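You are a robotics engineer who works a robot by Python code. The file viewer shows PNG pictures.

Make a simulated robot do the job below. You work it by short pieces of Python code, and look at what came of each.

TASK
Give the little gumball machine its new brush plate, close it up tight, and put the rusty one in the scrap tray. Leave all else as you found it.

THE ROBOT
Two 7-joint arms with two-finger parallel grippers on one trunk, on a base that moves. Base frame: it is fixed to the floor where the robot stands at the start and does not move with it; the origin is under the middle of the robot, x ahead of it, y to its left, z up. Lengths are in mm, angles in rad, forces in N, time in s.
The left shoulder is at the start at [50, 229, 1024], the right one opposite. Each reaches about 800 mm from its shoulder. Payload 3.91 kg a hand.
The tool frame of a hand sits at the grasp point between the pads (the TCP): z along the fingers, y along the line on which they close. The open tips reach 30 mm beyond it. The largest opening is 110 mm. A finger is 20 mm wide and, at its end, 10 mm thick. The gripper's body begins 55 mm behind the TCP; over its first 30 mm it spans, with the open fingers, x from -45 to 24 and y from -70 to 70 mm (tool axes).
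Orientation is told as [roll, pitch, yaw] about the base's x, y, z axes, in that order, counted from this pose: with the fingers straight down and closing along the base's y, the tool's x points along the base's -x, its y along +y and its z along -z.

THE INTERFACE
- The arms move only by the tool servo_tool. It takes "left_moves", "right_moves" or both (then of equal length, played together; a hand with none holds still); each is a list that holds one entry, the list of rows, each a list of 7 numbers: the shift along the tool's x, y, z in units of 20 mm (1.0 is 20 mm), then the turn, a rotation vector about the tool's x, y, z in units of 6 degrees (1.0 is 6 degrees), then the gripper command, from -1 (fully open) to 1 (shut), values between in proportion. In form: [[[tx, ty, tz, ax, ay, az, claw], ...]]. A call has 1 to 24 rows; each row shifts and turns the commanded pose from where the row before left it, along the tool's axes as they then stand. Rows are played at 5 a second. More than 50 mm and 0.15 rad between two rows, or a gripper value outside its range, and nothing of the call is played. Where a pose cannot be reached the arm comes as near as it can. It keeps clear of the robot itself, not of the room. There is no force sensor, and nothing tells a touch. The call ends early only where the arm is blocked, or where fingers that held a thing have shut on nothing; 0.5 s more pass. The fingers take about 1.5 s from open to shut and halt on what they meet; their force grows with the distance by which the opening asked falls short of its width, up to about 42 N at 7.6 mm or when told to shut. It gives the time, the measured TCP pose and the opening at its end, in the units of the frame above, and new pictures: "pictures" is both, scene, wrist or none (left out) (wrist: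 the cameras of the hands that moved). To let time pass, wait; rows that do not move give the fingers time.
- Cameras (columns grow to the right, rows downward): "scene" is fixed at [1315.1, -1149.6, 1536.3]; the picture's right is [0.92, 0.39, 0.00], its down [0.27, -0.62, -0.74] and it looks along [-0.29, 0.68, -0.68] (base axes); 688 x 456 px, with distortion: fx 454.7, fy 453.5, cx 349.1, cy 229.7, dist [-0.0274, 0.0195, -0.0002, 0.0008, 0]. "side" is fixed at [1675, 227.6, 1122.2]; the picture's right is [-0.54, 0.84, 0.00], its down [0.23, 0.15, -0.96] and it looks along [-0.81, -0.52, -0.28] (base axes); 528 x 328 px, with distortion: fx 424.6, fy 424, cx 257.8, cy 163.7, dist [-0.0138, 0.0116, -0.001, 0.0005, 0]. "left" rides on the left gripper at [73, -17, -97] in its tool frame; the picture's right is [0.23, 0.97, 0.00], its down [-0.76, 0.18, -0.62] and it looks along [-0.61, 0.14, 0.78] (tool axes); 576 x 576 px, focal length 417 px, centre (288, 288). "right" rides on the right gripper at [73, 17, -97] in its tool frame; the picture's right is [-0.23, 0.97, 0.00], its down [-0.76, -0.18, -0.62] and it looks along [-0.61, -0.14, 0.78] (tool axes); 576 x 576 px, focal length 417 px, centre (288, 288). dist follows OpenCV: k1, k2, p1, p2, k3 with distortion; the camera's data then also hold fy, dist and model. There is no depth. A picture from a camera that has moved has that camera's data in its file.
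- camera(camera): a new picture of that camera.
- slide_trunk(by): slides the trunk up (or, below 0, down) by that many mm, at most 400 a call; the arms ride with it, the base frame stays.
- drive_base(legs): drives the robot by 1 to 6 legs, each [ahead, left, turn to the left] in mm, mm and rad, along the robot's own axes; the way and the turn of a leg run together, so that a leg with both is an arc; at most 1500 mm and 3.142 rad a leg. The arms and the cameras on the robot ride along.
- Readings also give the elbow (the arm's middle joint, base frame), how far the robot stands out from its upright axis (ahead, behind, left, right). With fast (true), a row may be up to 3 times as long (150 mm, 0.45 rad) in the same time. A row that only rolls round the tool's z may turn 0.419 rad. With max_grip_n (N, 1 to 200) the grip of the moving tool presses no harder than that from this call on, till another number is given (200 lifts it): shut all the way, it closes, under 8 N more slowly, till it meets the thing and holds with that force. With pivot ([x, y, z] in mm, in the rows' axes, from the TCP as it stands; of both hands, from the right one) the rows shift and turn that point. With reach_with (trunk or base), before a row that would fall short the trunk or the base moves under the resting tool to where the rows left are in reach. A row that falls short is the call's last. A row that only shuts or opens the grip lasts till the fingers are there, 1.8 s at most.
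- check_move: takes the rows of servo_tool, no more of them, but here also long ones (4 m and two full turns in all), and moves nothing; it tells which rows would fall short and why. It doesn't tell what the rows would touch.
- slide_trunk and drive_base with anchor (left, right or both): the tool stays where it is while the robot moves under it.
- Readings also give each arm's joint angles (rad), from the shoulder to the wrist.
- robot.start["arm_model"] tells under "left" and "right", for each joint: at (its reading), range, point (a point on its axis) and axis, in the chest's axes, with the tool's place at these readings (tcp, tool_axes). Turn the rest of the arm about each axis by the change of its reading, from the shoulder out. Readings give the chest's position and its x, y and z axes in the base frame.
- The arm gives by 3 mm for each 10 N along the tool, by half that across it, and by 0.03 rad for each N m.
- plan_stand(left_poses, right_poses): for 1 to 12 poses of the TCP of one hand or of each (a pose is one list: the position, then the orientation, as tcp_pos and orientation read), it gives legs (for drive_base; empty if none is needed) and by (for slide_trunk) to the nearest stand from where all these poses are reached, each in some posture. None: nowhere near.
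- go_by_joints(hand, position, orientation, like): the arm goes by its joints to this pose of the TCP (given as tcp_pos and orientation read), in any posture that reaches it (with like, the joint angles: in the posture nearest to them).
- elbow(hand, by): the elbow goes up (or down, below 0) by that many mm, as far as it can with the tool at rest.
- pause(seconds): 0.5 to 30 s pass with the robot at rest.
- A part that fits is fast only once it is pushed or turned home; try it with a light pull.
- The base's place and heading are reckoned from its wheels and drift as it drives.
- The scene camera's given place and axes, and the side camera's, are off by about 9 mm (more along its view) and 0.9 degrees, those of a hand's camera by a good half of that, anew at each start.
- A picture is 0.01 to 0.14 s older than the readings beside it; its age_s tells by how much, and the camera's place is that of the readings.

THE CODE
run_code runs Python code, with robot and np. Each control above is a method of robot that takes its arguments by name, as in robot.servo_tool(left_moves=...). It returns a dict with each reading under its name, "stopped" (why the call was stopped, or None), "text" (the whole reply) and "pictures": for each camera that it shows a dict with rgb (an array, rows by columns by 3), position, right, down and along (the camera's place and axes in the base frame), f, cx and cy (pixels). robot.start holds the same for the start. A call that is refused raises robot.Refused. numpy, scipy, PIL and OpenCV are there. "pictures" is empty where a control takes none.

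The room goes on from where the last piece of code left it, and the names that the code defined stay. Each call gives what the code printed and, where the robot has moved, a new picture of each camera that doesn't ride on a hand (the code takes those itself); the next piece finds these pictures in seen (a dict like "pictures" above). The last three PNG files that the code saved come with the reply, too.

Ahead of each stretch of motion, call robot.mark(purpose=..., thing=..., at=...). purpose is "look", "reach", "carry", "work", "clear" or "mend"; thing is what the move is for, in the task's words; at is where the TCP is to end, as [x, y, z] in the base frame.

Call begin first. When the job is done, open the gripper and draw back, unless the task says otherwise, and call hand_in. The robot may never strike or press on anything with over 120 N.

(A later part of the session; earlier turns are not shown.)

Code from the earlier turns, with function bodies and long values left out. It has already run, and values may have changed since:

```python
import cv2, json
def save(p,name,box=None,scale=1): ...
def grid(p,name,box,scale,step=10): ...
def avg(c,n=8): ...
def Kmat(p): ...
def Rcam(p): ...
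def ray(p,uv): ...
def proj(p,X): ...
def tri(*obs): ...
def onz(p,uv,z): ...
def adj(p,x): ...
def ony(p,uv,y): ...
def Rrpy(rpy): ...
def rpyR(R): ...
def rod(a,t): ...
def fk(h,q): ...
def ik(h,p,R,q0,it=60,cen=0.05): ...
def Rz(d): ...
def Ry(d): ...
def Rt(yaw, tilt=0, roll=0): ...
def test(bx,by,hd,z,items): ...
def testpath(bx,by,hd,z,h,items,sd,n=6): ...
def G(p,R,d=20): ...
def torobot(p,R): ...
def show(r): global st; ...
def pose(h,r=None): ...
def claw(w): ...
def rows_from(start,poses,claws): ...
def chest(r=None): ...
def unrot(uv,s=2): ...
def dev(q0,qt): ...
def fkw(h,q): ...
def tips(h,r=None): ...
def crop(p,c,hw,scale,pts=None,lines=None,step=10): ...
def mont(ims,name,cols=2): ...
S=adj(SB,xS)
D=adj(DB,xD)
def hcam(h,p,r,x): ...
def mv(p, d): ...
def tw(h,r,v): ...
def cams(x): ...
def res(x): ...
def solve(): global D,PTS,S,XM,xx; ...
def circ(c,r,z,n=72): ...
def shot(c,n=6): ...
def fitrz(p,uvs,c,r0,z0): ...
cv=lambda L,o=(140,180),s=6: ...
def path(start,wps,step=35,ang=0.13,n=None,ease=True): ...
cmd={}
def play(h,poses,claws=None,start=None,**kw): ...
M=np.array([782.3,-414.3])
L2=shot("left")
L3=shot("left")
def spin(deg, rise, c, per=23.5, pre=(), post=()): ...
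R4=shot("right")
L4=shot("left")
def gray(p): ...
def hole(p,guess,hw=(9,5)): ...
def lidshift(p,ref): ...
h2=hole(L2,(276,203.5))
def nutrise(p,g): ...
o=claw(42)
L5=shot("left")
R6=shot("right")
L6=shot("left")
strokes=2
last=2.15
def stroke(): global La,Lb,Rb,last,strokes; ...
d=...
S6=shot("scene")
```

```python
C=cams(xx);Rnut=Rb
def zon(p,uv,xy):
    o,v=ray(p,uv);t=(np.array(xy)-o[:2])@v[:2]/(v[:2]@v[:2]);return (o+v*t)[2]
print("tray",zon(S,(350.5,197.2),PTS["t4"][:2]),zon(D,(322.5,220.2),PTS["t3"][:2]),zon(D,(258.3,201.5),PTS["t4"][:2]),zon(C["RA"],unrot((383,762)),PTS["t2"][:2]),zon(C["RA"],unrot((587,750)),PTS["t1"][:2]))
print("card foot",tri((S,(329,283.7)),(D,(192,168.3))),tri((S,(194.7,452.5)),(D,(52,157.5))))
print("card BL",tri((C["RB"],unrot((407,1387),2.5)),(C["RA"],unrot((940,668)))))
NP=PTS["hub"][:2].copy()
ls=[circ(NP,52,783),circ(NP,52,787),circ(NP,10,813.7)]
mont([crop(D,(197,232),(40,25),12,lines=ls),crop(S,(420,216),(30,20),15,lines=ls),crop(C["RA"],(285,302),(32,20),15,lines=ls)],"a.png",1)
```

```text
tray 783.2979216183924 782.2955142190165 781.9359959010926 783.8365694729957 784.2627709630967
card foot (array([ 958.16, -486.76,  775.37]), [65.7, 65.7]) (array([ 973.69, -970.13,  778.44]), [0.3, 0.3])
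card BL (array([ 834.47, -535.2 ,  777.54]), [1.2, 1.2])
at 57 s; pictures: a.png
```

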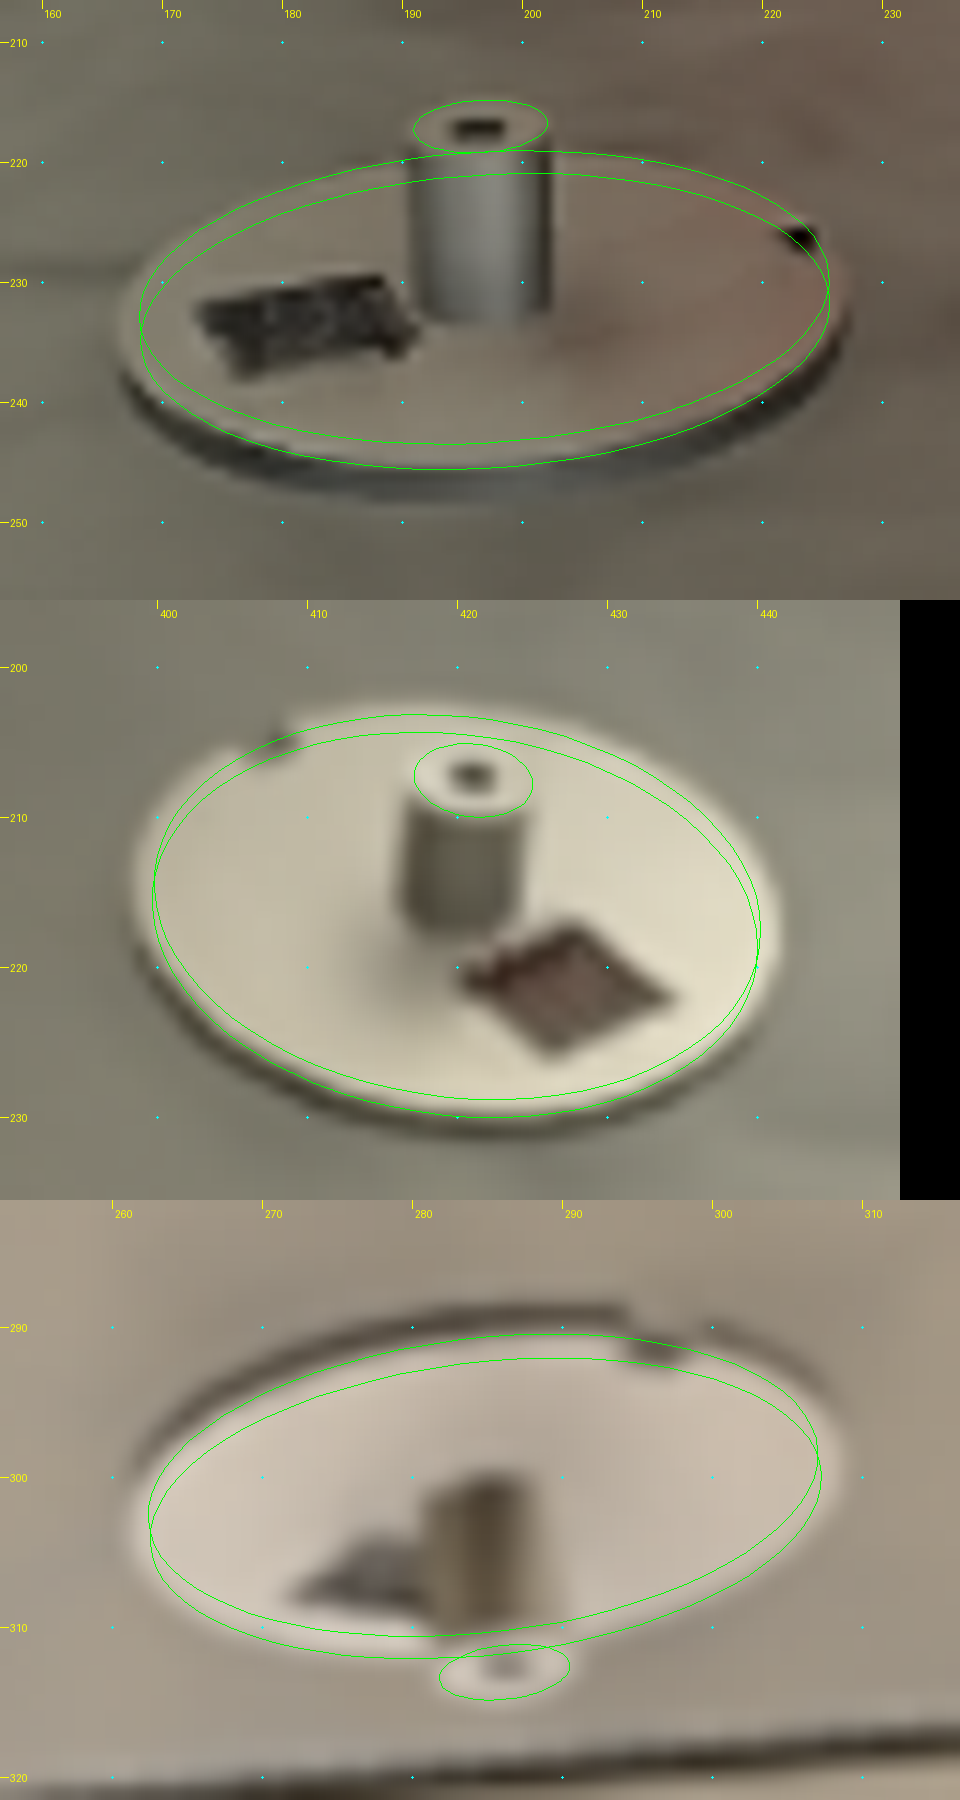

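```python
cmd["right"]=(np.r_[M,1131.1],Rt(214))
PN=np.array([670.,-570.]);PL=np.array([665.,-690.])
robot.mark(purpose="carry",thing="gumball machine's top nut",at=[*PN,815])
ps=path(cmd["right"],[([*M,1137],Rt(214))],n=1)+path((np.r_[M,1137],Rt(214)),[([*M,1152],Rt(214))],n=1)
ps+=path(ps[-1],[([740,-490,1155],Rt(203)),([685,-558,1095],Rt(190)),([*PN,980],Rt(180)),([*PN,826],Rt(180))],step=38)
ps+=path(ps[-1],[([*PN,814.5],Rt(180))],n=2)
print(len(ps),robot.check_move(right_moves=[rows_from(cmd["right"],ps,[1]*len(ps))])["text"])
play("right",ps,1,start=cmd["right"])
R7=shot("right");L7=shot("left");S7=shot("scene")
mont([crop(Rnut,(288,250),70,3.5,step=20),crop(R7,(288,250),70,3.5,step=20),crop(L7,(272,225),35,7,step=10),crop(S7,proj(S,[*PN,795])[0],20,12,lines=[circ(PN,9,782)])],"a.png",2)
```

```text
18 every row is in reach
stopped: None t 60.8
left [ 829.4 -241.3 1139.7] [-179.51   80.21 -103.59] w 109.8 [ 0.93  1.35 -1.1   1.93  0.12  0.91 -1.84]
right [ 669.6 -571.2  814.2] [   0.06   -0.06 -180.02] w 29.0 [ 1.21  0.75 -1.73  1.89  1.18 -1.28 -2.31]
err [-0.4 -1.2 -0.3] [-0.06  0.06 -0.02]
right joints allow a turn about the tool's z of [5.934, -0.698]
at 61 s; pictures: scene, side, a.png
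```

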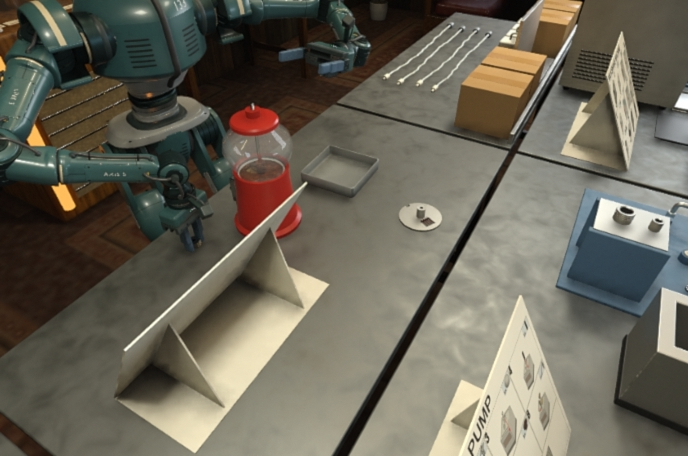

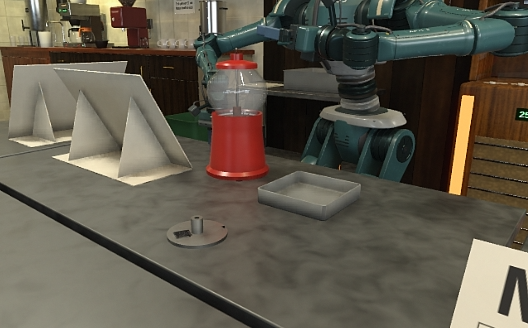

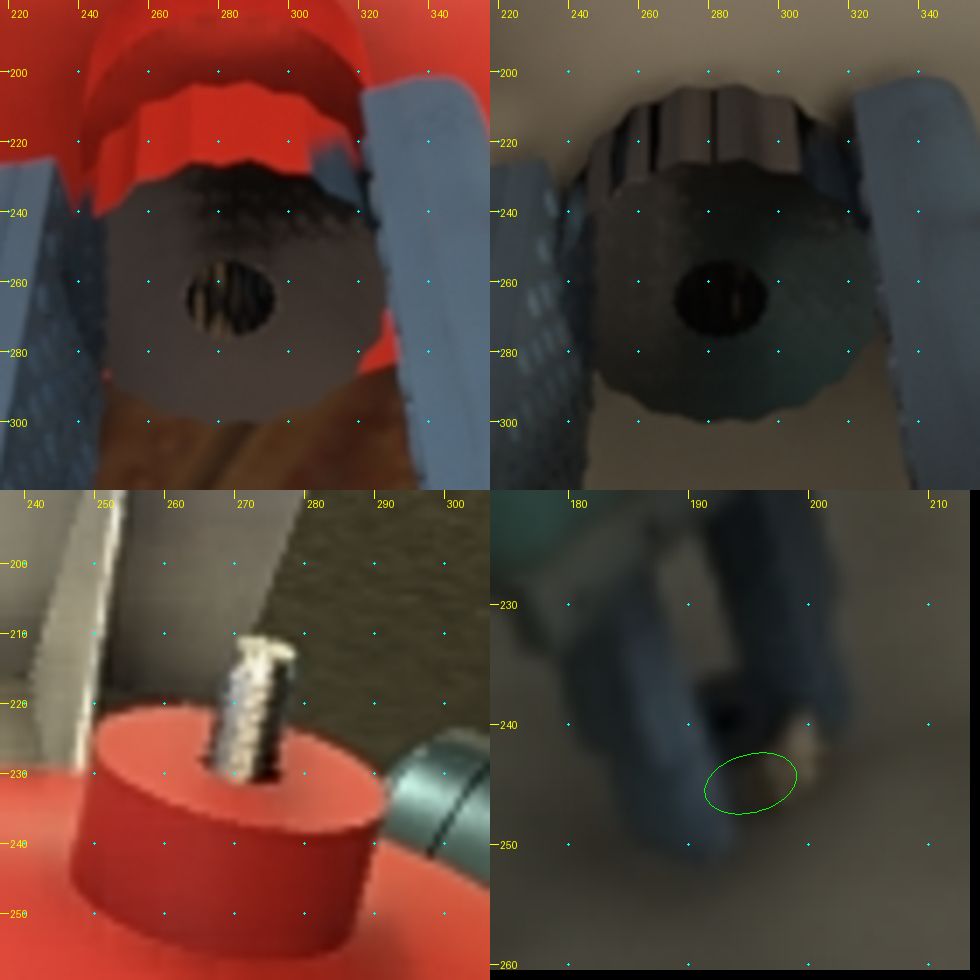

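```python
ps=[(np.r_[PN,813.0],Rt(180))]*2
play("right",ps,[1,claw(50)],start=cmd["right"])
R8=shot("right")
print("rod top",zon(L7,(274.4,212.2),M))
for p,uv in((Rnut,(283.4,264.8)),(R7,(283.4,265))):
    P,R=pose("right",p["st"]);print(R.T@(onz(p,uv,P[2]-14)-P))
mont([crop(R7,(288,250),70,5,step=10),crop(R8,(288,250),70,5,step=10)],"a.png",2)
```

```text
stopped: None t 61.4
left [ 829.3 -241.3 1139.7] [-179.51   80.21 -103.59] w 109.8 [ 0.93  1.35 -1.1   1.93  0.12  0.91 -1.84]
right [ 670.7 -568.4  814.3] [   0.06   -0.06 -180.02] w 49.9 [ 1.21  0.74 -1.73  1.89  1.18 -1.28 -2.31]
err [0.7 1.6 1.3] [-0.06  0.06 -0.02]
right joints allow a turn about the tool's z of [5.934, -0.698]
rod top 1103.5566873439245
[ 0.63  0.12 14.  ]
[ 0.56  0.11 14.  ]
at 61 s; pictures: scene, side, a.png
```

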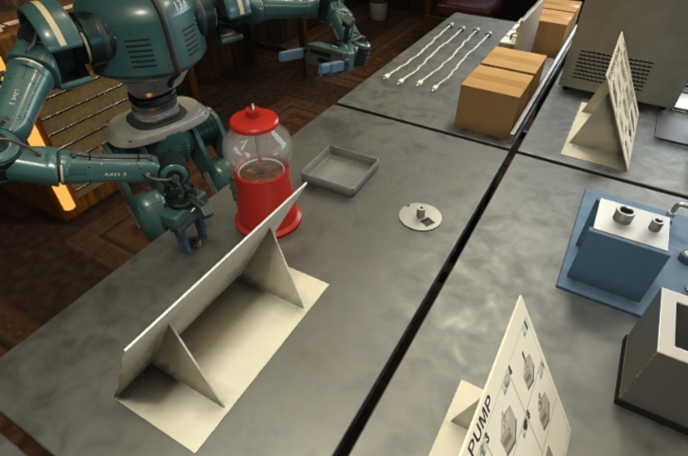

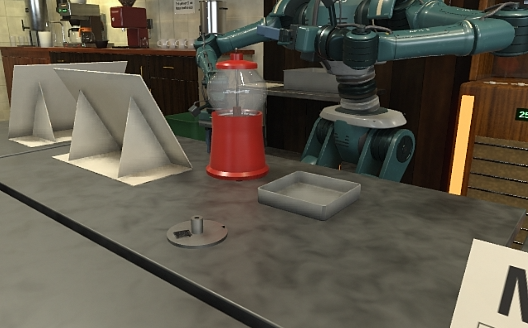

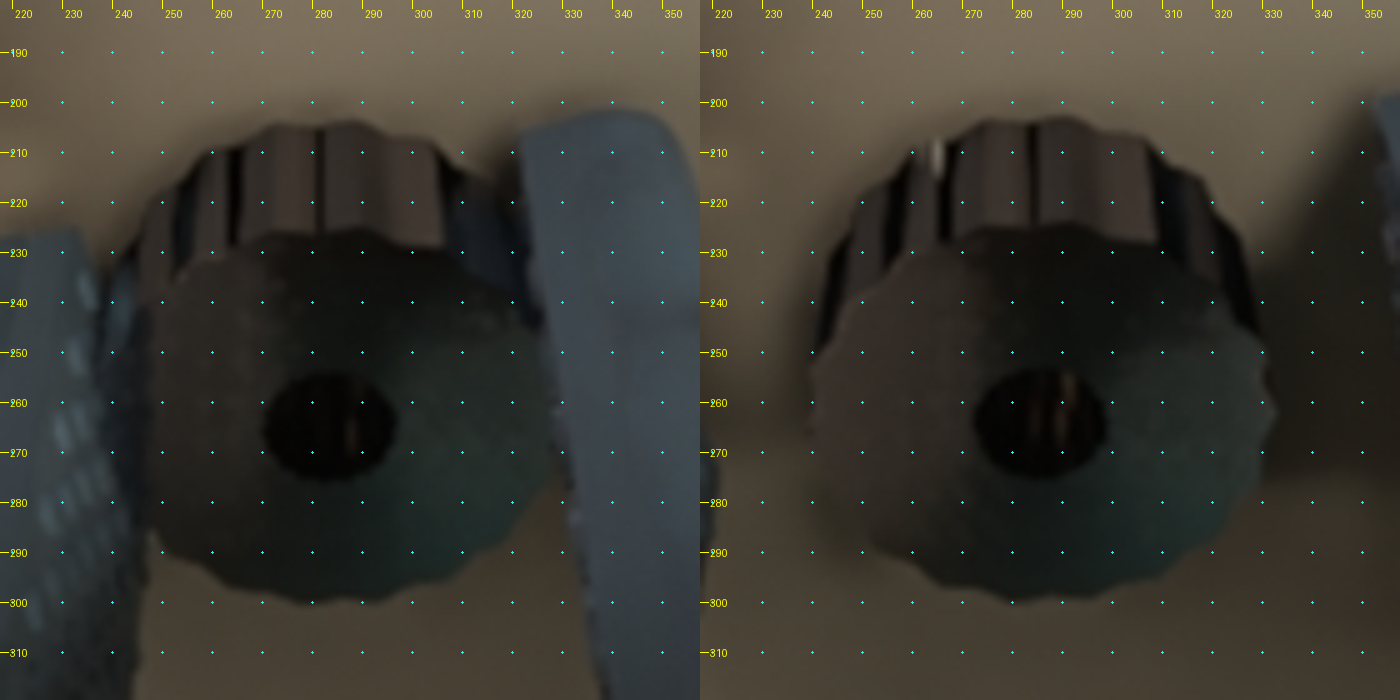

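```python
robot.mark(purpose="reach",thing="gumball machine's lid",at=[*M,1107])
ps=path(cmd["right"],[([*PN,960],Rt(180)),([685,-558,1085],Rt(176)),([740,-490,1146],Rt(170)),([*M,1143],Rt(166))],step=40)
ps+=path(ps[-1],[([*M,1107],Rt(166))],n=3)
play("right",ps+[ps[-1]],[claw(54)]*len(ps)+[1],start=cmd["right"])
R9=shot("right");L9=shot("left")
tr=tips("right")
mont([crop(R9,(288,250),90,4,tr,[circ(M,16,1091),circ(M,4,1103.5),circ(M,53,1064)],step=20),crop(L9,(270,230),80,4.5,tr,[circ(M,16,1091)],step=20)],"a.png")
```

```text
stopped: None t 65.7
left [ 829.3 -241.3 1139.8] [-179.51   80.21 -103.59] w 109.8 [ 0.93  1.35 -1.09  1.93  0.12  0.91 -1.83]
right [ 781.7 -414.4 1106.1] [ -0.23   0.23 166.22] w 31.2 [ 1.81  0.18 -1.51  1.51  1.8  -1.68 -1.94]
err [-0.6 -0.1 -0.9] [ 0.17 -0.28  0.22]
right joints allow a turn about the tool's z of [5.411, -1.047]
at 66 s; pictures: scene, side, a.png
```

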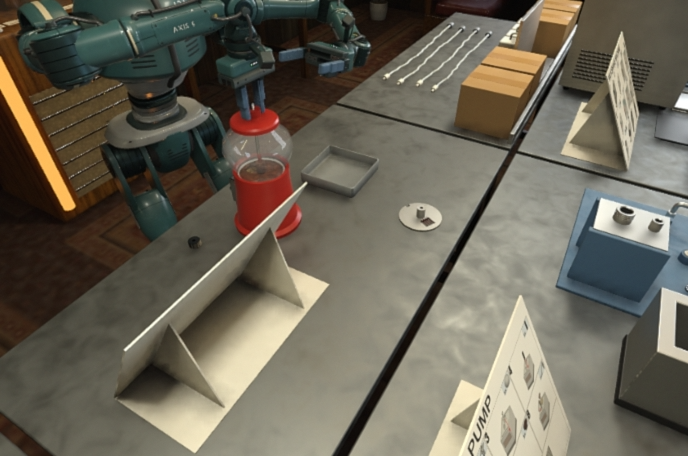

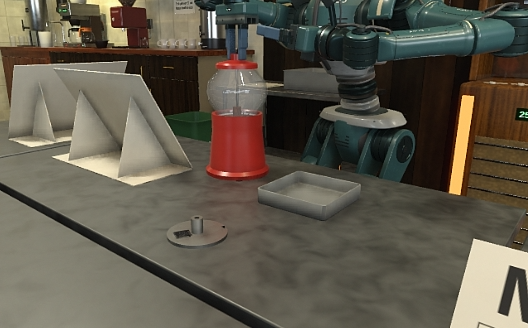

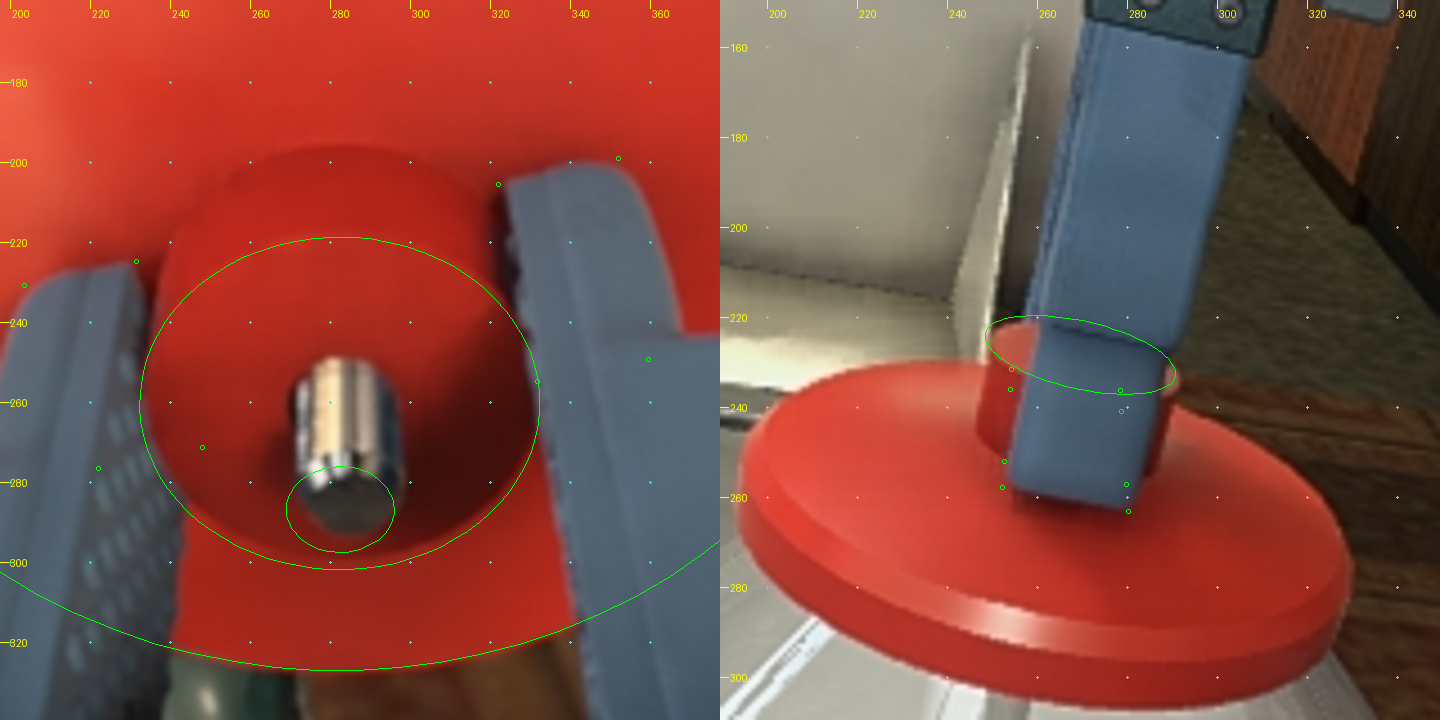

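```python
robot.mark(purpose="carry",thing="gumball machine's lid",at=[*PL,831])
ps=[(np.r_[M,z],Rt(166)) for z in (1112,1124,1142,1160)]
ps+=path(ps[-1],[([*M,1172],Rt(166)),([745,-510,1172],Rt(162)),([680,-655,1090],Rt(154)),([*PL,960],Rt(150)),([*PL,843],Rt(150))],step=38)
ps+=path(ps[-1],[([*PL,830.7],Rt(150))],n=2)
print(np.array([p for p,R in ps]))
play("right",ps,1,start=cmd["right"])
R10=shot("right");L10=shot("left");S10=shot("scene");D10=shot("side")
mont([crop(R10,(288,250),90,4,step=20),crop(L10,(255,270),90,4,step=20),crop(S10,(256,140),45,8),crop(D10,(236,85),45,8)],"a.png")
```

```text
[[ 782.3  -414.3  1112.  ]
 [ 782.3  -414.3  1124.  ]
 [ 782.3  -414.3  1142.  ]
 [ 782.3  -414.3  1160.  ]
 [ 782.04 -415.   1172.  ]
 [ 772.13 -441.01 1172.  ]
 [ 755.14 -484.81 1172.  ]
 [ 740.23 -521.32 1171.35]
 [ 725.23 -555.58 1163.02]
 [ 709.71 -589.89 1147.15]
 [ 695.46 -620.92 1126.33]
 [ 684.28 -645.37 1103.14]
 [ 677.38 -661.06 1078.87]
 [ 671.76 -674.16 1046.57]
 [ 667.38 -684.41 1008.79]
 [ 665.13 -689.7   970.4 ]
 [ 665.   -690.    934.4 ]
 [ 665.   -690.    898.16]
 [ 665.   -690.    861.49]
 [ 665.   -690.    843.  ]
 [ 665.   -690.    836.85]
 [ 665.   -690.    830.7 ]]
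stopped: None t 70.5
left [ 829.4 -241.5 1139.8] [-179.51   80.21 -103.59] w 109.8 [ 0.9   1.35 -1.06  1.93  0.11  0.91 -1.83]
right [ 664.6 -690.9  831.6] [  0.23   0.29 150.17] w 31.3 [ 1.35  0.97 -1.81  1.78  1.34 -1.19 -2.14]
err [-0.4 -0.9  0.9] [-0.34 -0.13  0.17]
right joints allow a turn about the tool's z of [5.236, -0.873]
at 70 s; pictures: scene, side, a.png
```

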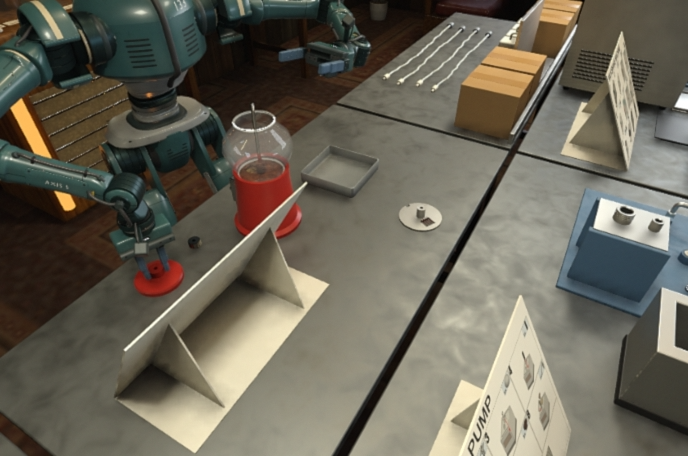

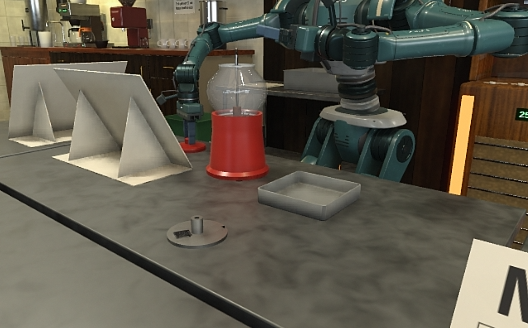

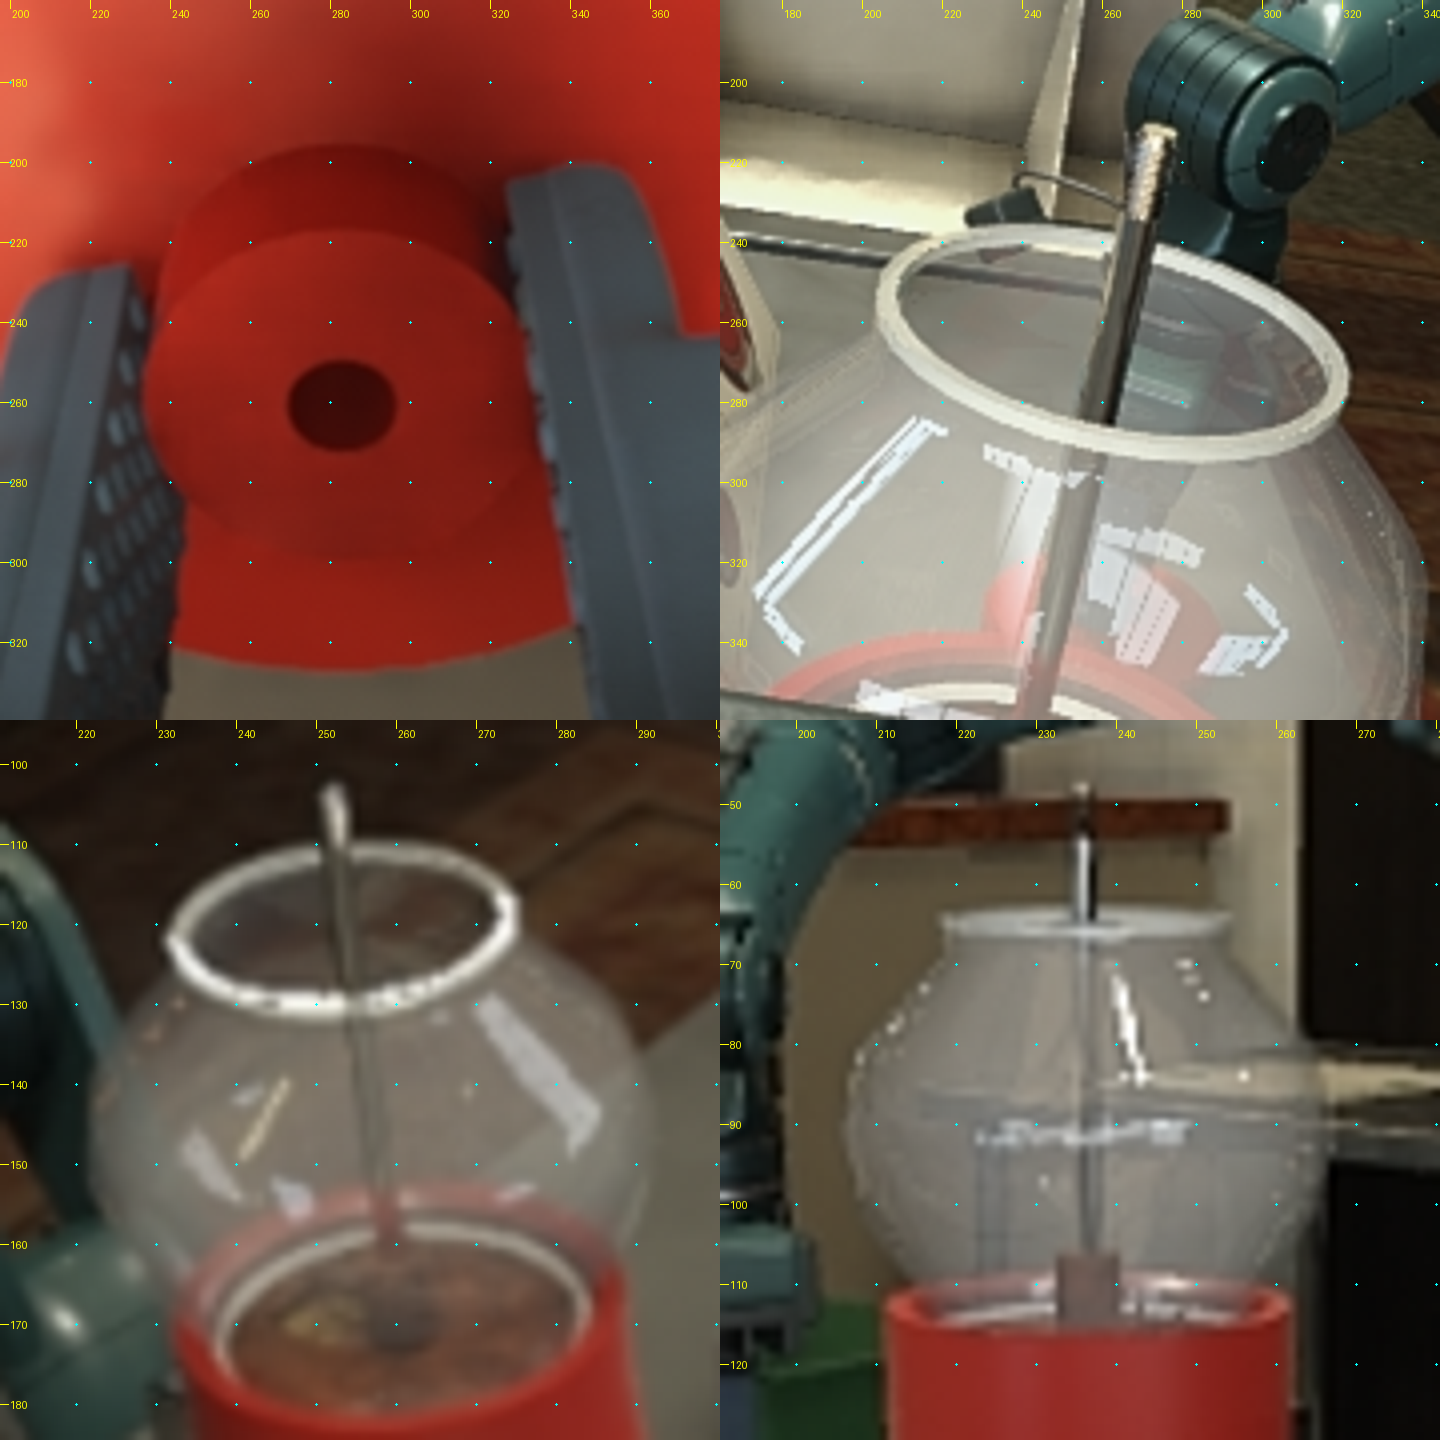

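```python
c1=lambda L:cv([(x-720,y) for x,y in L],(165,180),4)
print("bead centre",fitrz(L10,c1([(886,300),(1040,234),(1200,265),(1338,375),(1200,448),(1000,410)]),M,45,1064))
print("side",zon(D10,(236,64.6),M),zon(D10,(219,69),M),zon(D10,(236,106.2),M))
print("low ring",fitrz(S10,cv([(222,620),(300,530),(440,508),(583,585)],(211,95),8),M,55,932))
ls=[circ(M,46,1064),circ(M,46,1052),circ(M,78,1000),circ(M,66,942),circ(M,55,931),circ(M,11,957)]
mont([crop(L10,(255,270),90,4,step=20,lines=ls),crop(S10,(256,140),45,8,lines=ls),crop(D10,(236,85),45,8,lines=ls)],"a.png")
```

```text
bead centre (array([  44.27, 1062.91]), np.float64(0.9683124223165223))
side 1063.1435782000435 1052.3605248361062 957.9283182797262
low ring (array([ 52.78, 933.89]), np.float64(1.5474047327931189))
at 70 s; pictures: a.png
```

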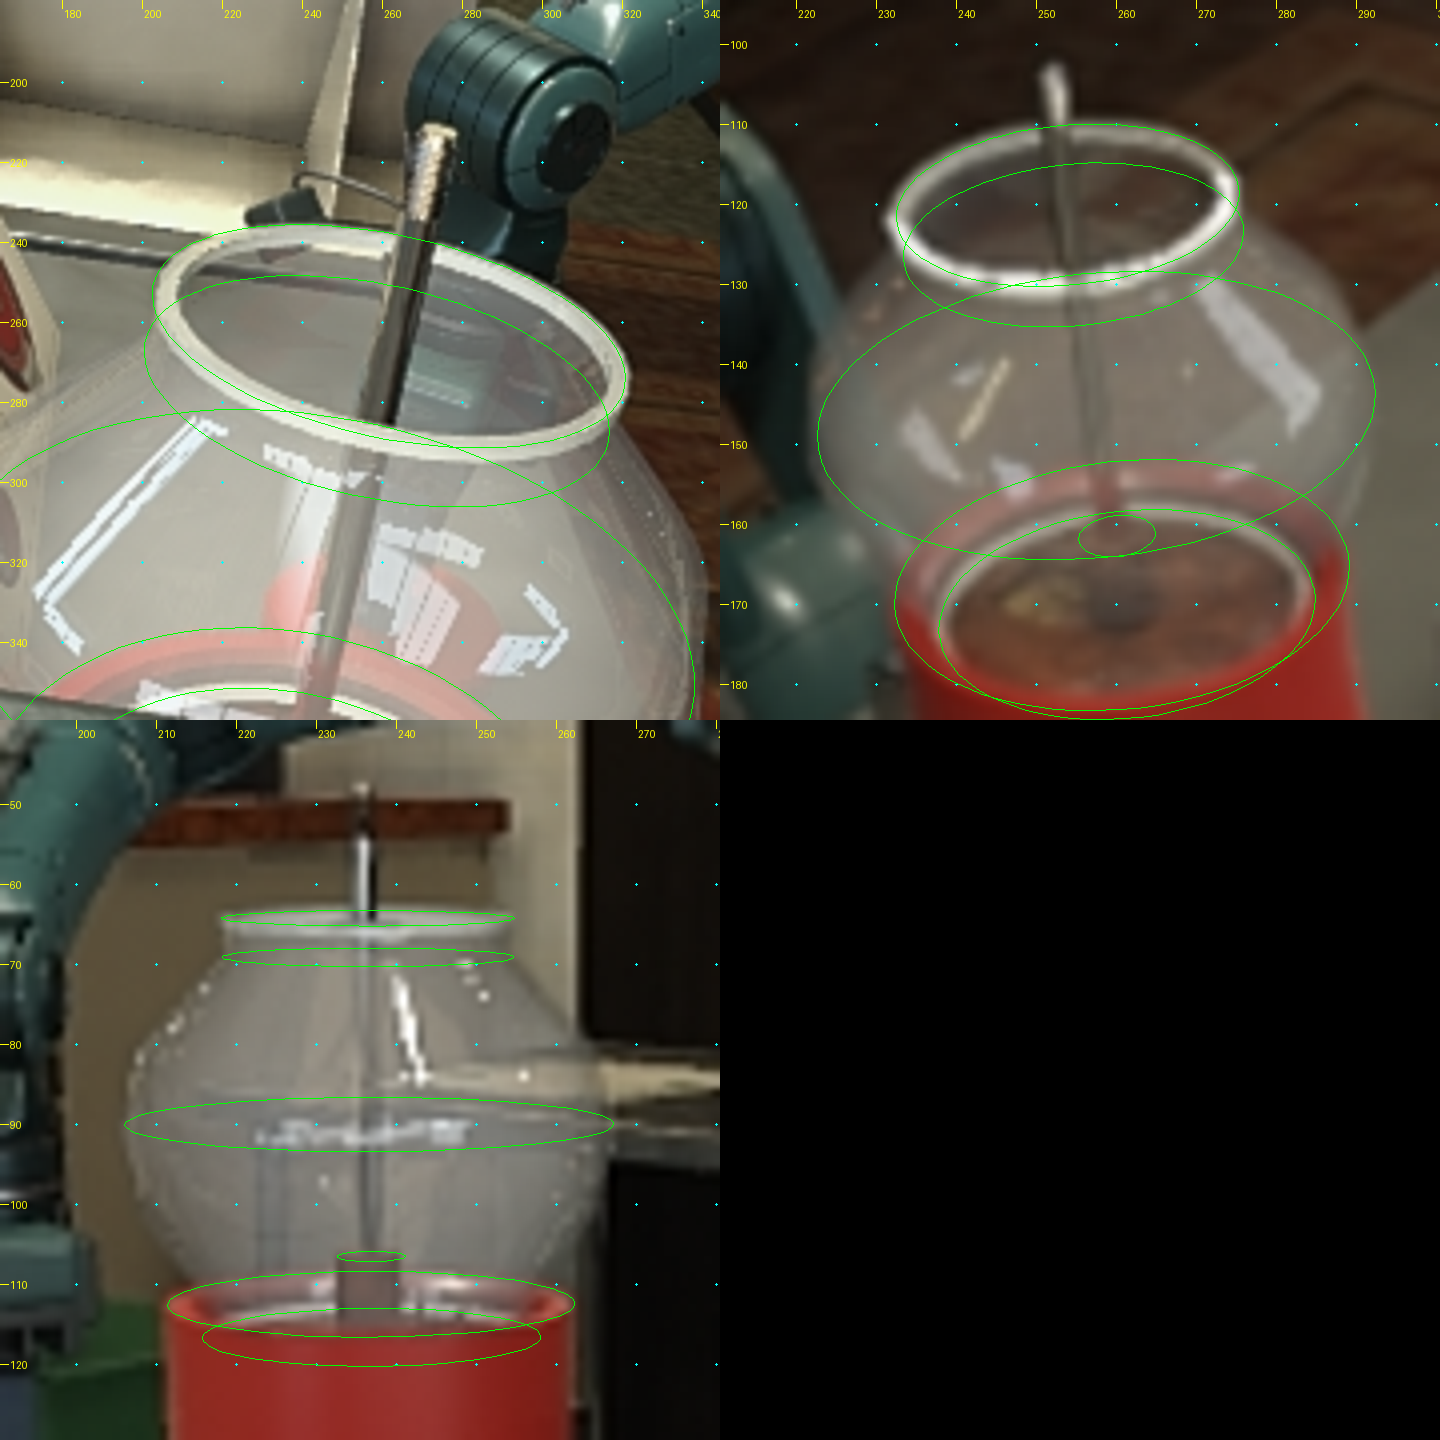

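```python
GY=55
HG=M-172*np.array([np.cos(np.radians(GY)),np.sin(np.radians(GY))])
cp,cR=chest()
for P in ([*M,1083.5],[*M,1272],[*HG,1272]):
    print(ik("right",cR.T@(np.array(P)-cp),cR.T@Rt(GY),[1.9,0.2,-1.6,1.5,1.9,-1.6,0])[:3])
robot.mark(purpose="clear",thing="gumball machine's lid",at=[*PL,830.7])
play("right",[cmd["right"]],claw(54),start=cmd["right"])
R11=shot("right")
robot.mark(purpose="reach",thing="gumball machine's globe",at=[*M,1083.5])
ps=path(cmd["right"],[([*PL,875],Rt(150)),([668,-680,980],Rt(130)),([690,-610,1100],Rt(100)),([745,-490,1146],Rt(70)),([*M,1143],Rt(GY)),([*M,1104],Rt(GY))],step=40)
play("right",ps,-1,start=cmd["right"])
R12=shot("right");L12=shot("left")
tr=tips("right");ls=[circ(M,44.3,1063)]
mont([crop(R12,(288,230),150,2.4,tr,ls,step=20),crop(L12,(260,250),100,3.6,tr,ls,step=20),crop(R11,(288,250),90,4,step=20)],"a.png")
```

```text
(array([ 1.86,  0.18, -1.64,  1.53,  1.85, -1.56, -0.01]), np.float64(2.722120249992353e-13), np.float64(0.4445991194679897))
(array([ 2.2 ,  0.06, -1.58,  1.13,  2.14, -1.86, -0.2 ]), np.float64(2.375314886196425e-13), np.float64(0.15179234856023416))
(array([ 2.31,  0.6 , -1.66,  1.61,  2.21, -1.87, -0.27]), np.float64(1.9494364148941508e-13), np.float64(0.14001542892931385))
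stopped: None t 71.2
left [ 829.4 -241.3 1139.7] [-179.51   80.21 -103.48] w 109.8 [ 0.9   1.35 -1.06  1.93  0.11  0.91 -1.83]
right [ 664.7 -690.8  831.6] [  0.11   0.29 150.17] w 54.0 [ 1.35  0.97 -1.81  1.78  1.34 -1.19 -2.15]
err [-0.3 -0.8  0.9] [-0.24 -0.19  0.17]
right joints allow a turn about the tool's z of [5.236, -0.873]
stopped: None t 74.9
left [ 829.3 -241.4 1139.8] [-179.51   80.21 -103.59] w 109.8 [ 0.9   1.35 -1.06  1.93  0.11  0.91 -1.83]
right [ 780.1 -413.6 1105.4] [ 0.06  0.23 55.23] w 110.0 [ 1.89  0.17 -1.62  1.51  1.88 -1.6  -0.02]
err [-2.2  0.7  1.4] [-0.16  0.18  0.23]
right joints allow a turn about the tool's z of [3.491, -2.967]
at 75 s; pictures: scene, side, a.png
```

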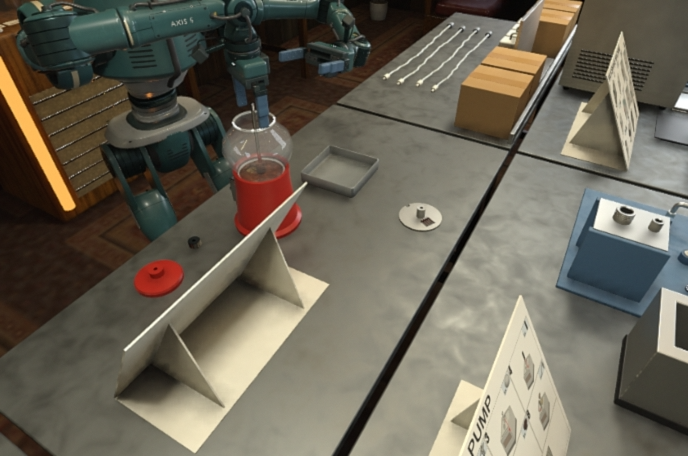

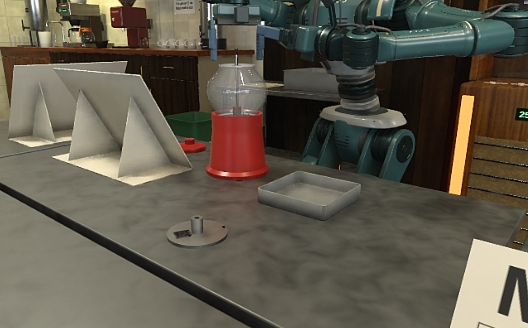

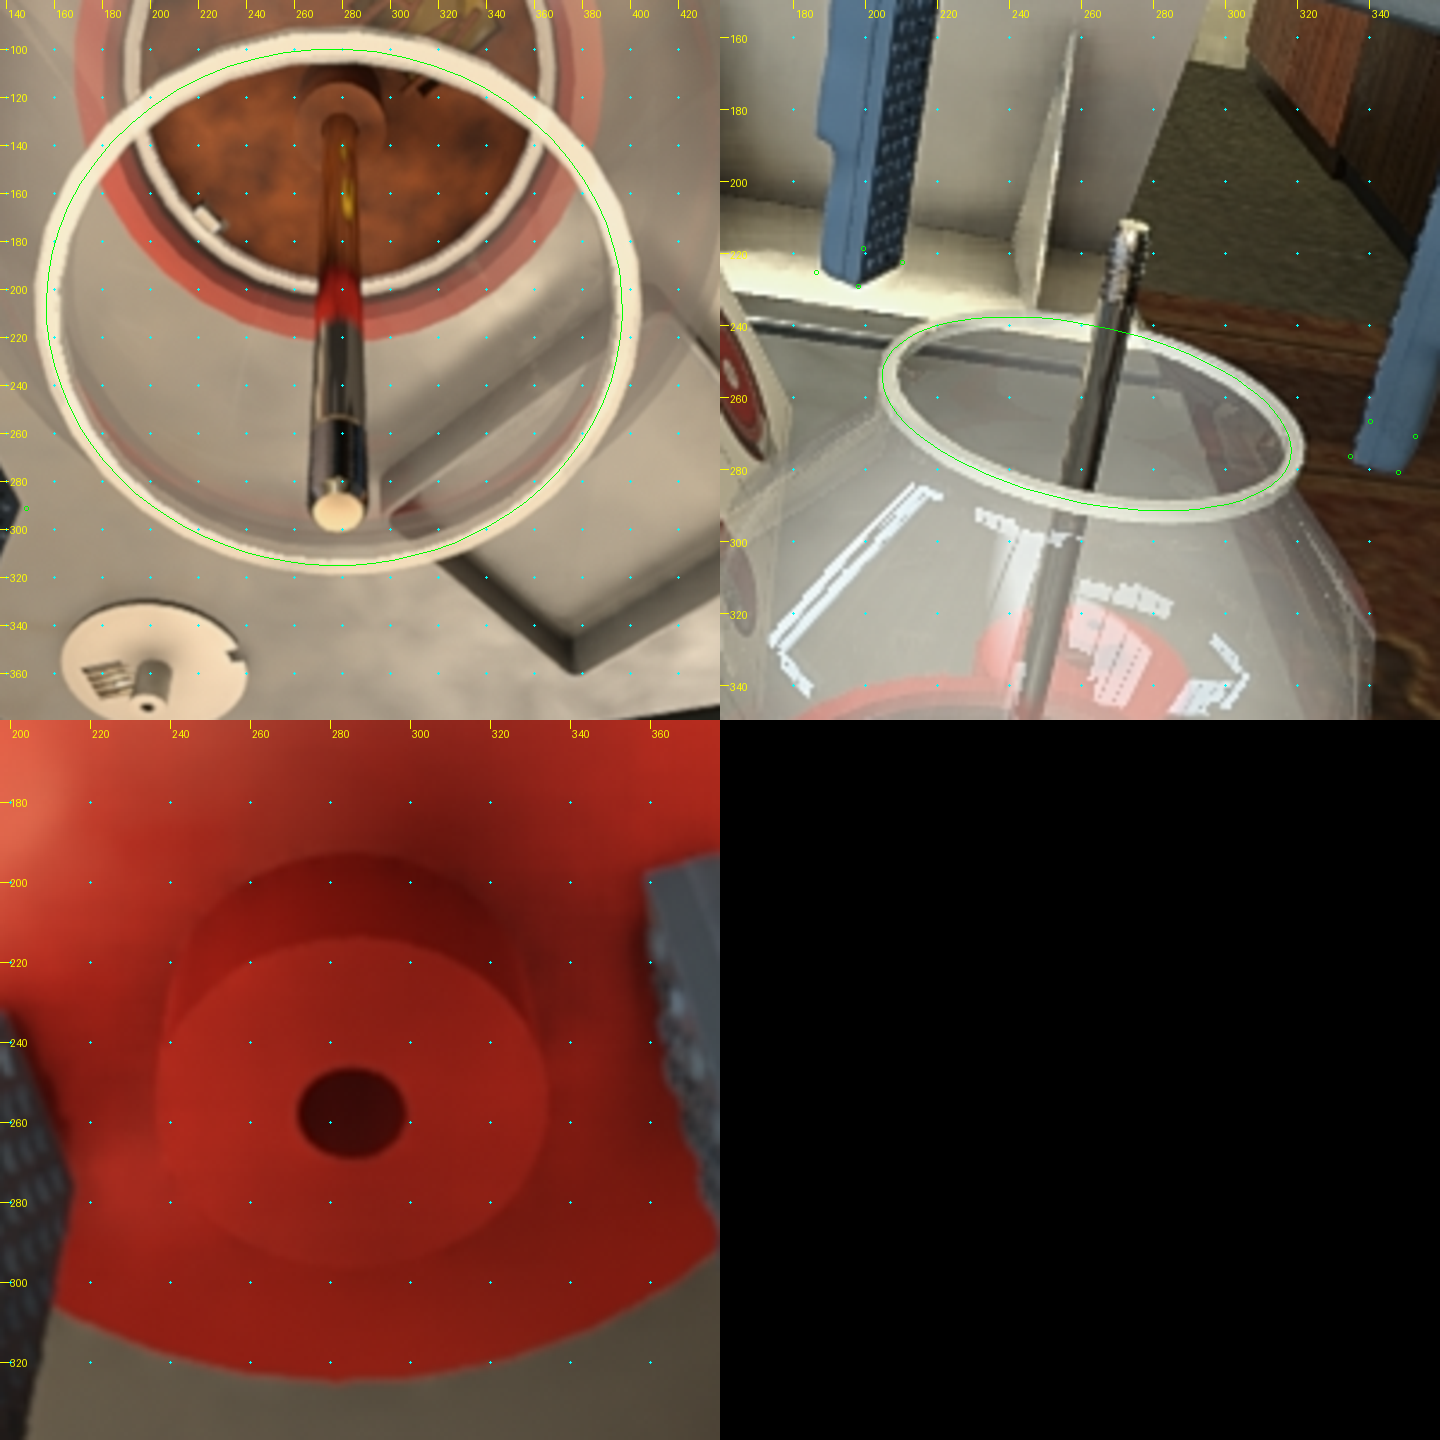

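```python
k=onz(R12,(224,171),931);c=onz(R12,(279.3,132),957.5);print("key",k,c,np.degrees(np.arctan2(*(k-c)[:2][::-1])))
n=onz(R12,(234.5,352.5),785);c=onz(R12,(198.8,374),813);print("new notch",n,c,np.degrees(np.arctan2(*(n-c)[:2][::-1])))
ps=path(cmd["right"],[([*M,1083],Rt(GY))],n=2)
play("right",ps+[ps[-1]],[-1,-1,1],start=cmd["right"],max_grip_n=30)
R13=shot("right");L13=shot("left");D13=shot("side")
tr=tips("right");ls=[circ(M,44.3,1063)]
mont([crop(R13,(288,230),180,2,tr,ls,step=20),crop(L13,(260,250),100,3.6,tr,ls,step=20),crop(D13,(236,85),45,8)],"a.png")
```

```text
key [ 830.29 -420.44  931.  ] [ 780.2  -415.32  957.5 ] -5.8366604901839425
new notch [1092.75 -222.98  785.  ] [1134.48 -250.06  813.  ] 147.0259736324184
stopped: None t 77.2
left [ 829.4 -241.3 1139.8] [-179.51   80.21 -103.59] w 109.8 [ 0.9   1.35 -1.06  1.93  0.11  0.91 -1.82]
right [ 781.4 -413.5 1081.8] [ 0.06  0.23 55.23] w 91.7 [ 1.87  0.18 -1.66  1.53  1.87 -1.55 -0.01]
err [-0.9  0.8 -1.2] [-0.16  0.18  0.23]
right joints allow a turn about the tool's z of [3.491, -2.967]
at 77 s; pictures: scene, side, a.png
```

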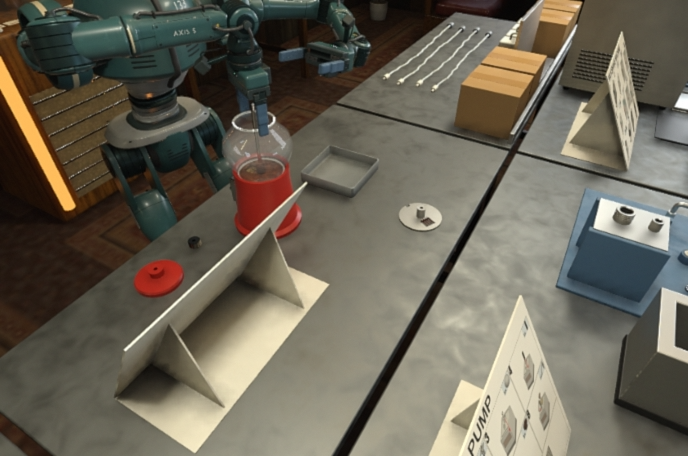

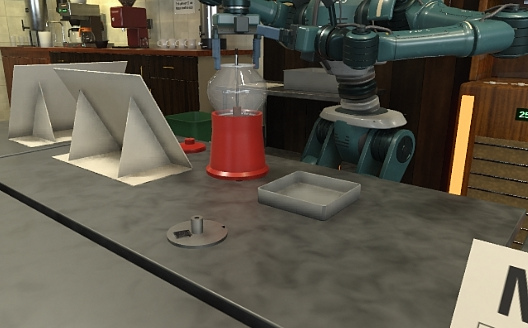

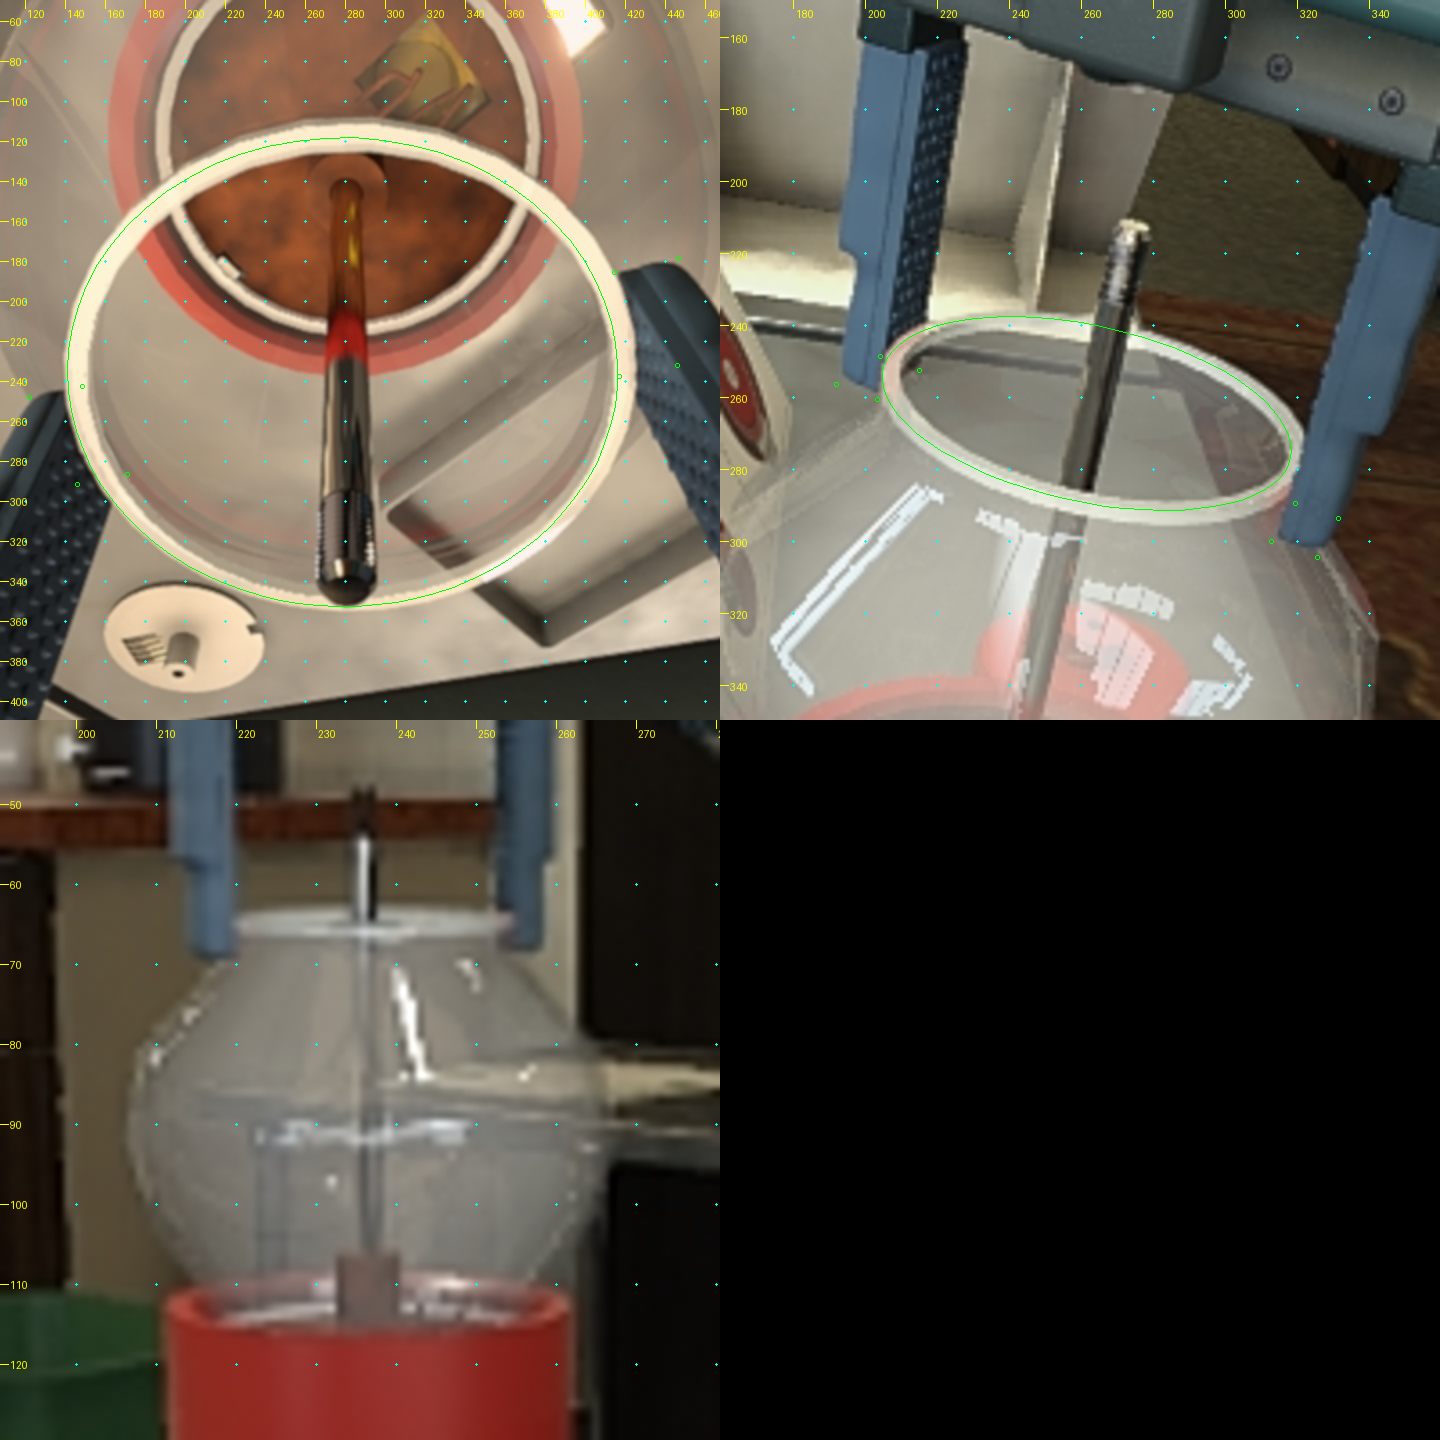

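```python
robot.mark(purpose="carry",thing="gumball machine's globe",at=[*HG,1272])
play("right",[(np.r_[M,z],Rt(GY)) for z in (1087,1098)],1,start=cmd["right"])
R14=shot("right");L14=shot("left");D14=shot("side")
ls=[circ(M,44.3,1078)]
mont([crop(R14,(288,230),180,2,None,ls,step=20),crop(D14,(236,85),45,8,lines=ls)],"a.png")
```

```text
stopped: None t 78.0
left [ 829.4 -241.3 1139.8] [-179.51   80.21 -103.59] w 109.8 [ 0.9   1.35 -1.06  1.93  0.11  0.91 -1.82]
right [ 781.2 -414.2 1098.2] [-0.06  0.23 55.23] w 91.7 [ 1.89  0.18 -1.64  1.52  1.88 -1.58 -0.02]
err [-1.1  0.1  0.2] [-0.22  0.08  0.23]
right joints allow a turn about the tool's z of [3.491, -2.967]
at 78 s; pictures: scene, side, a.png
```

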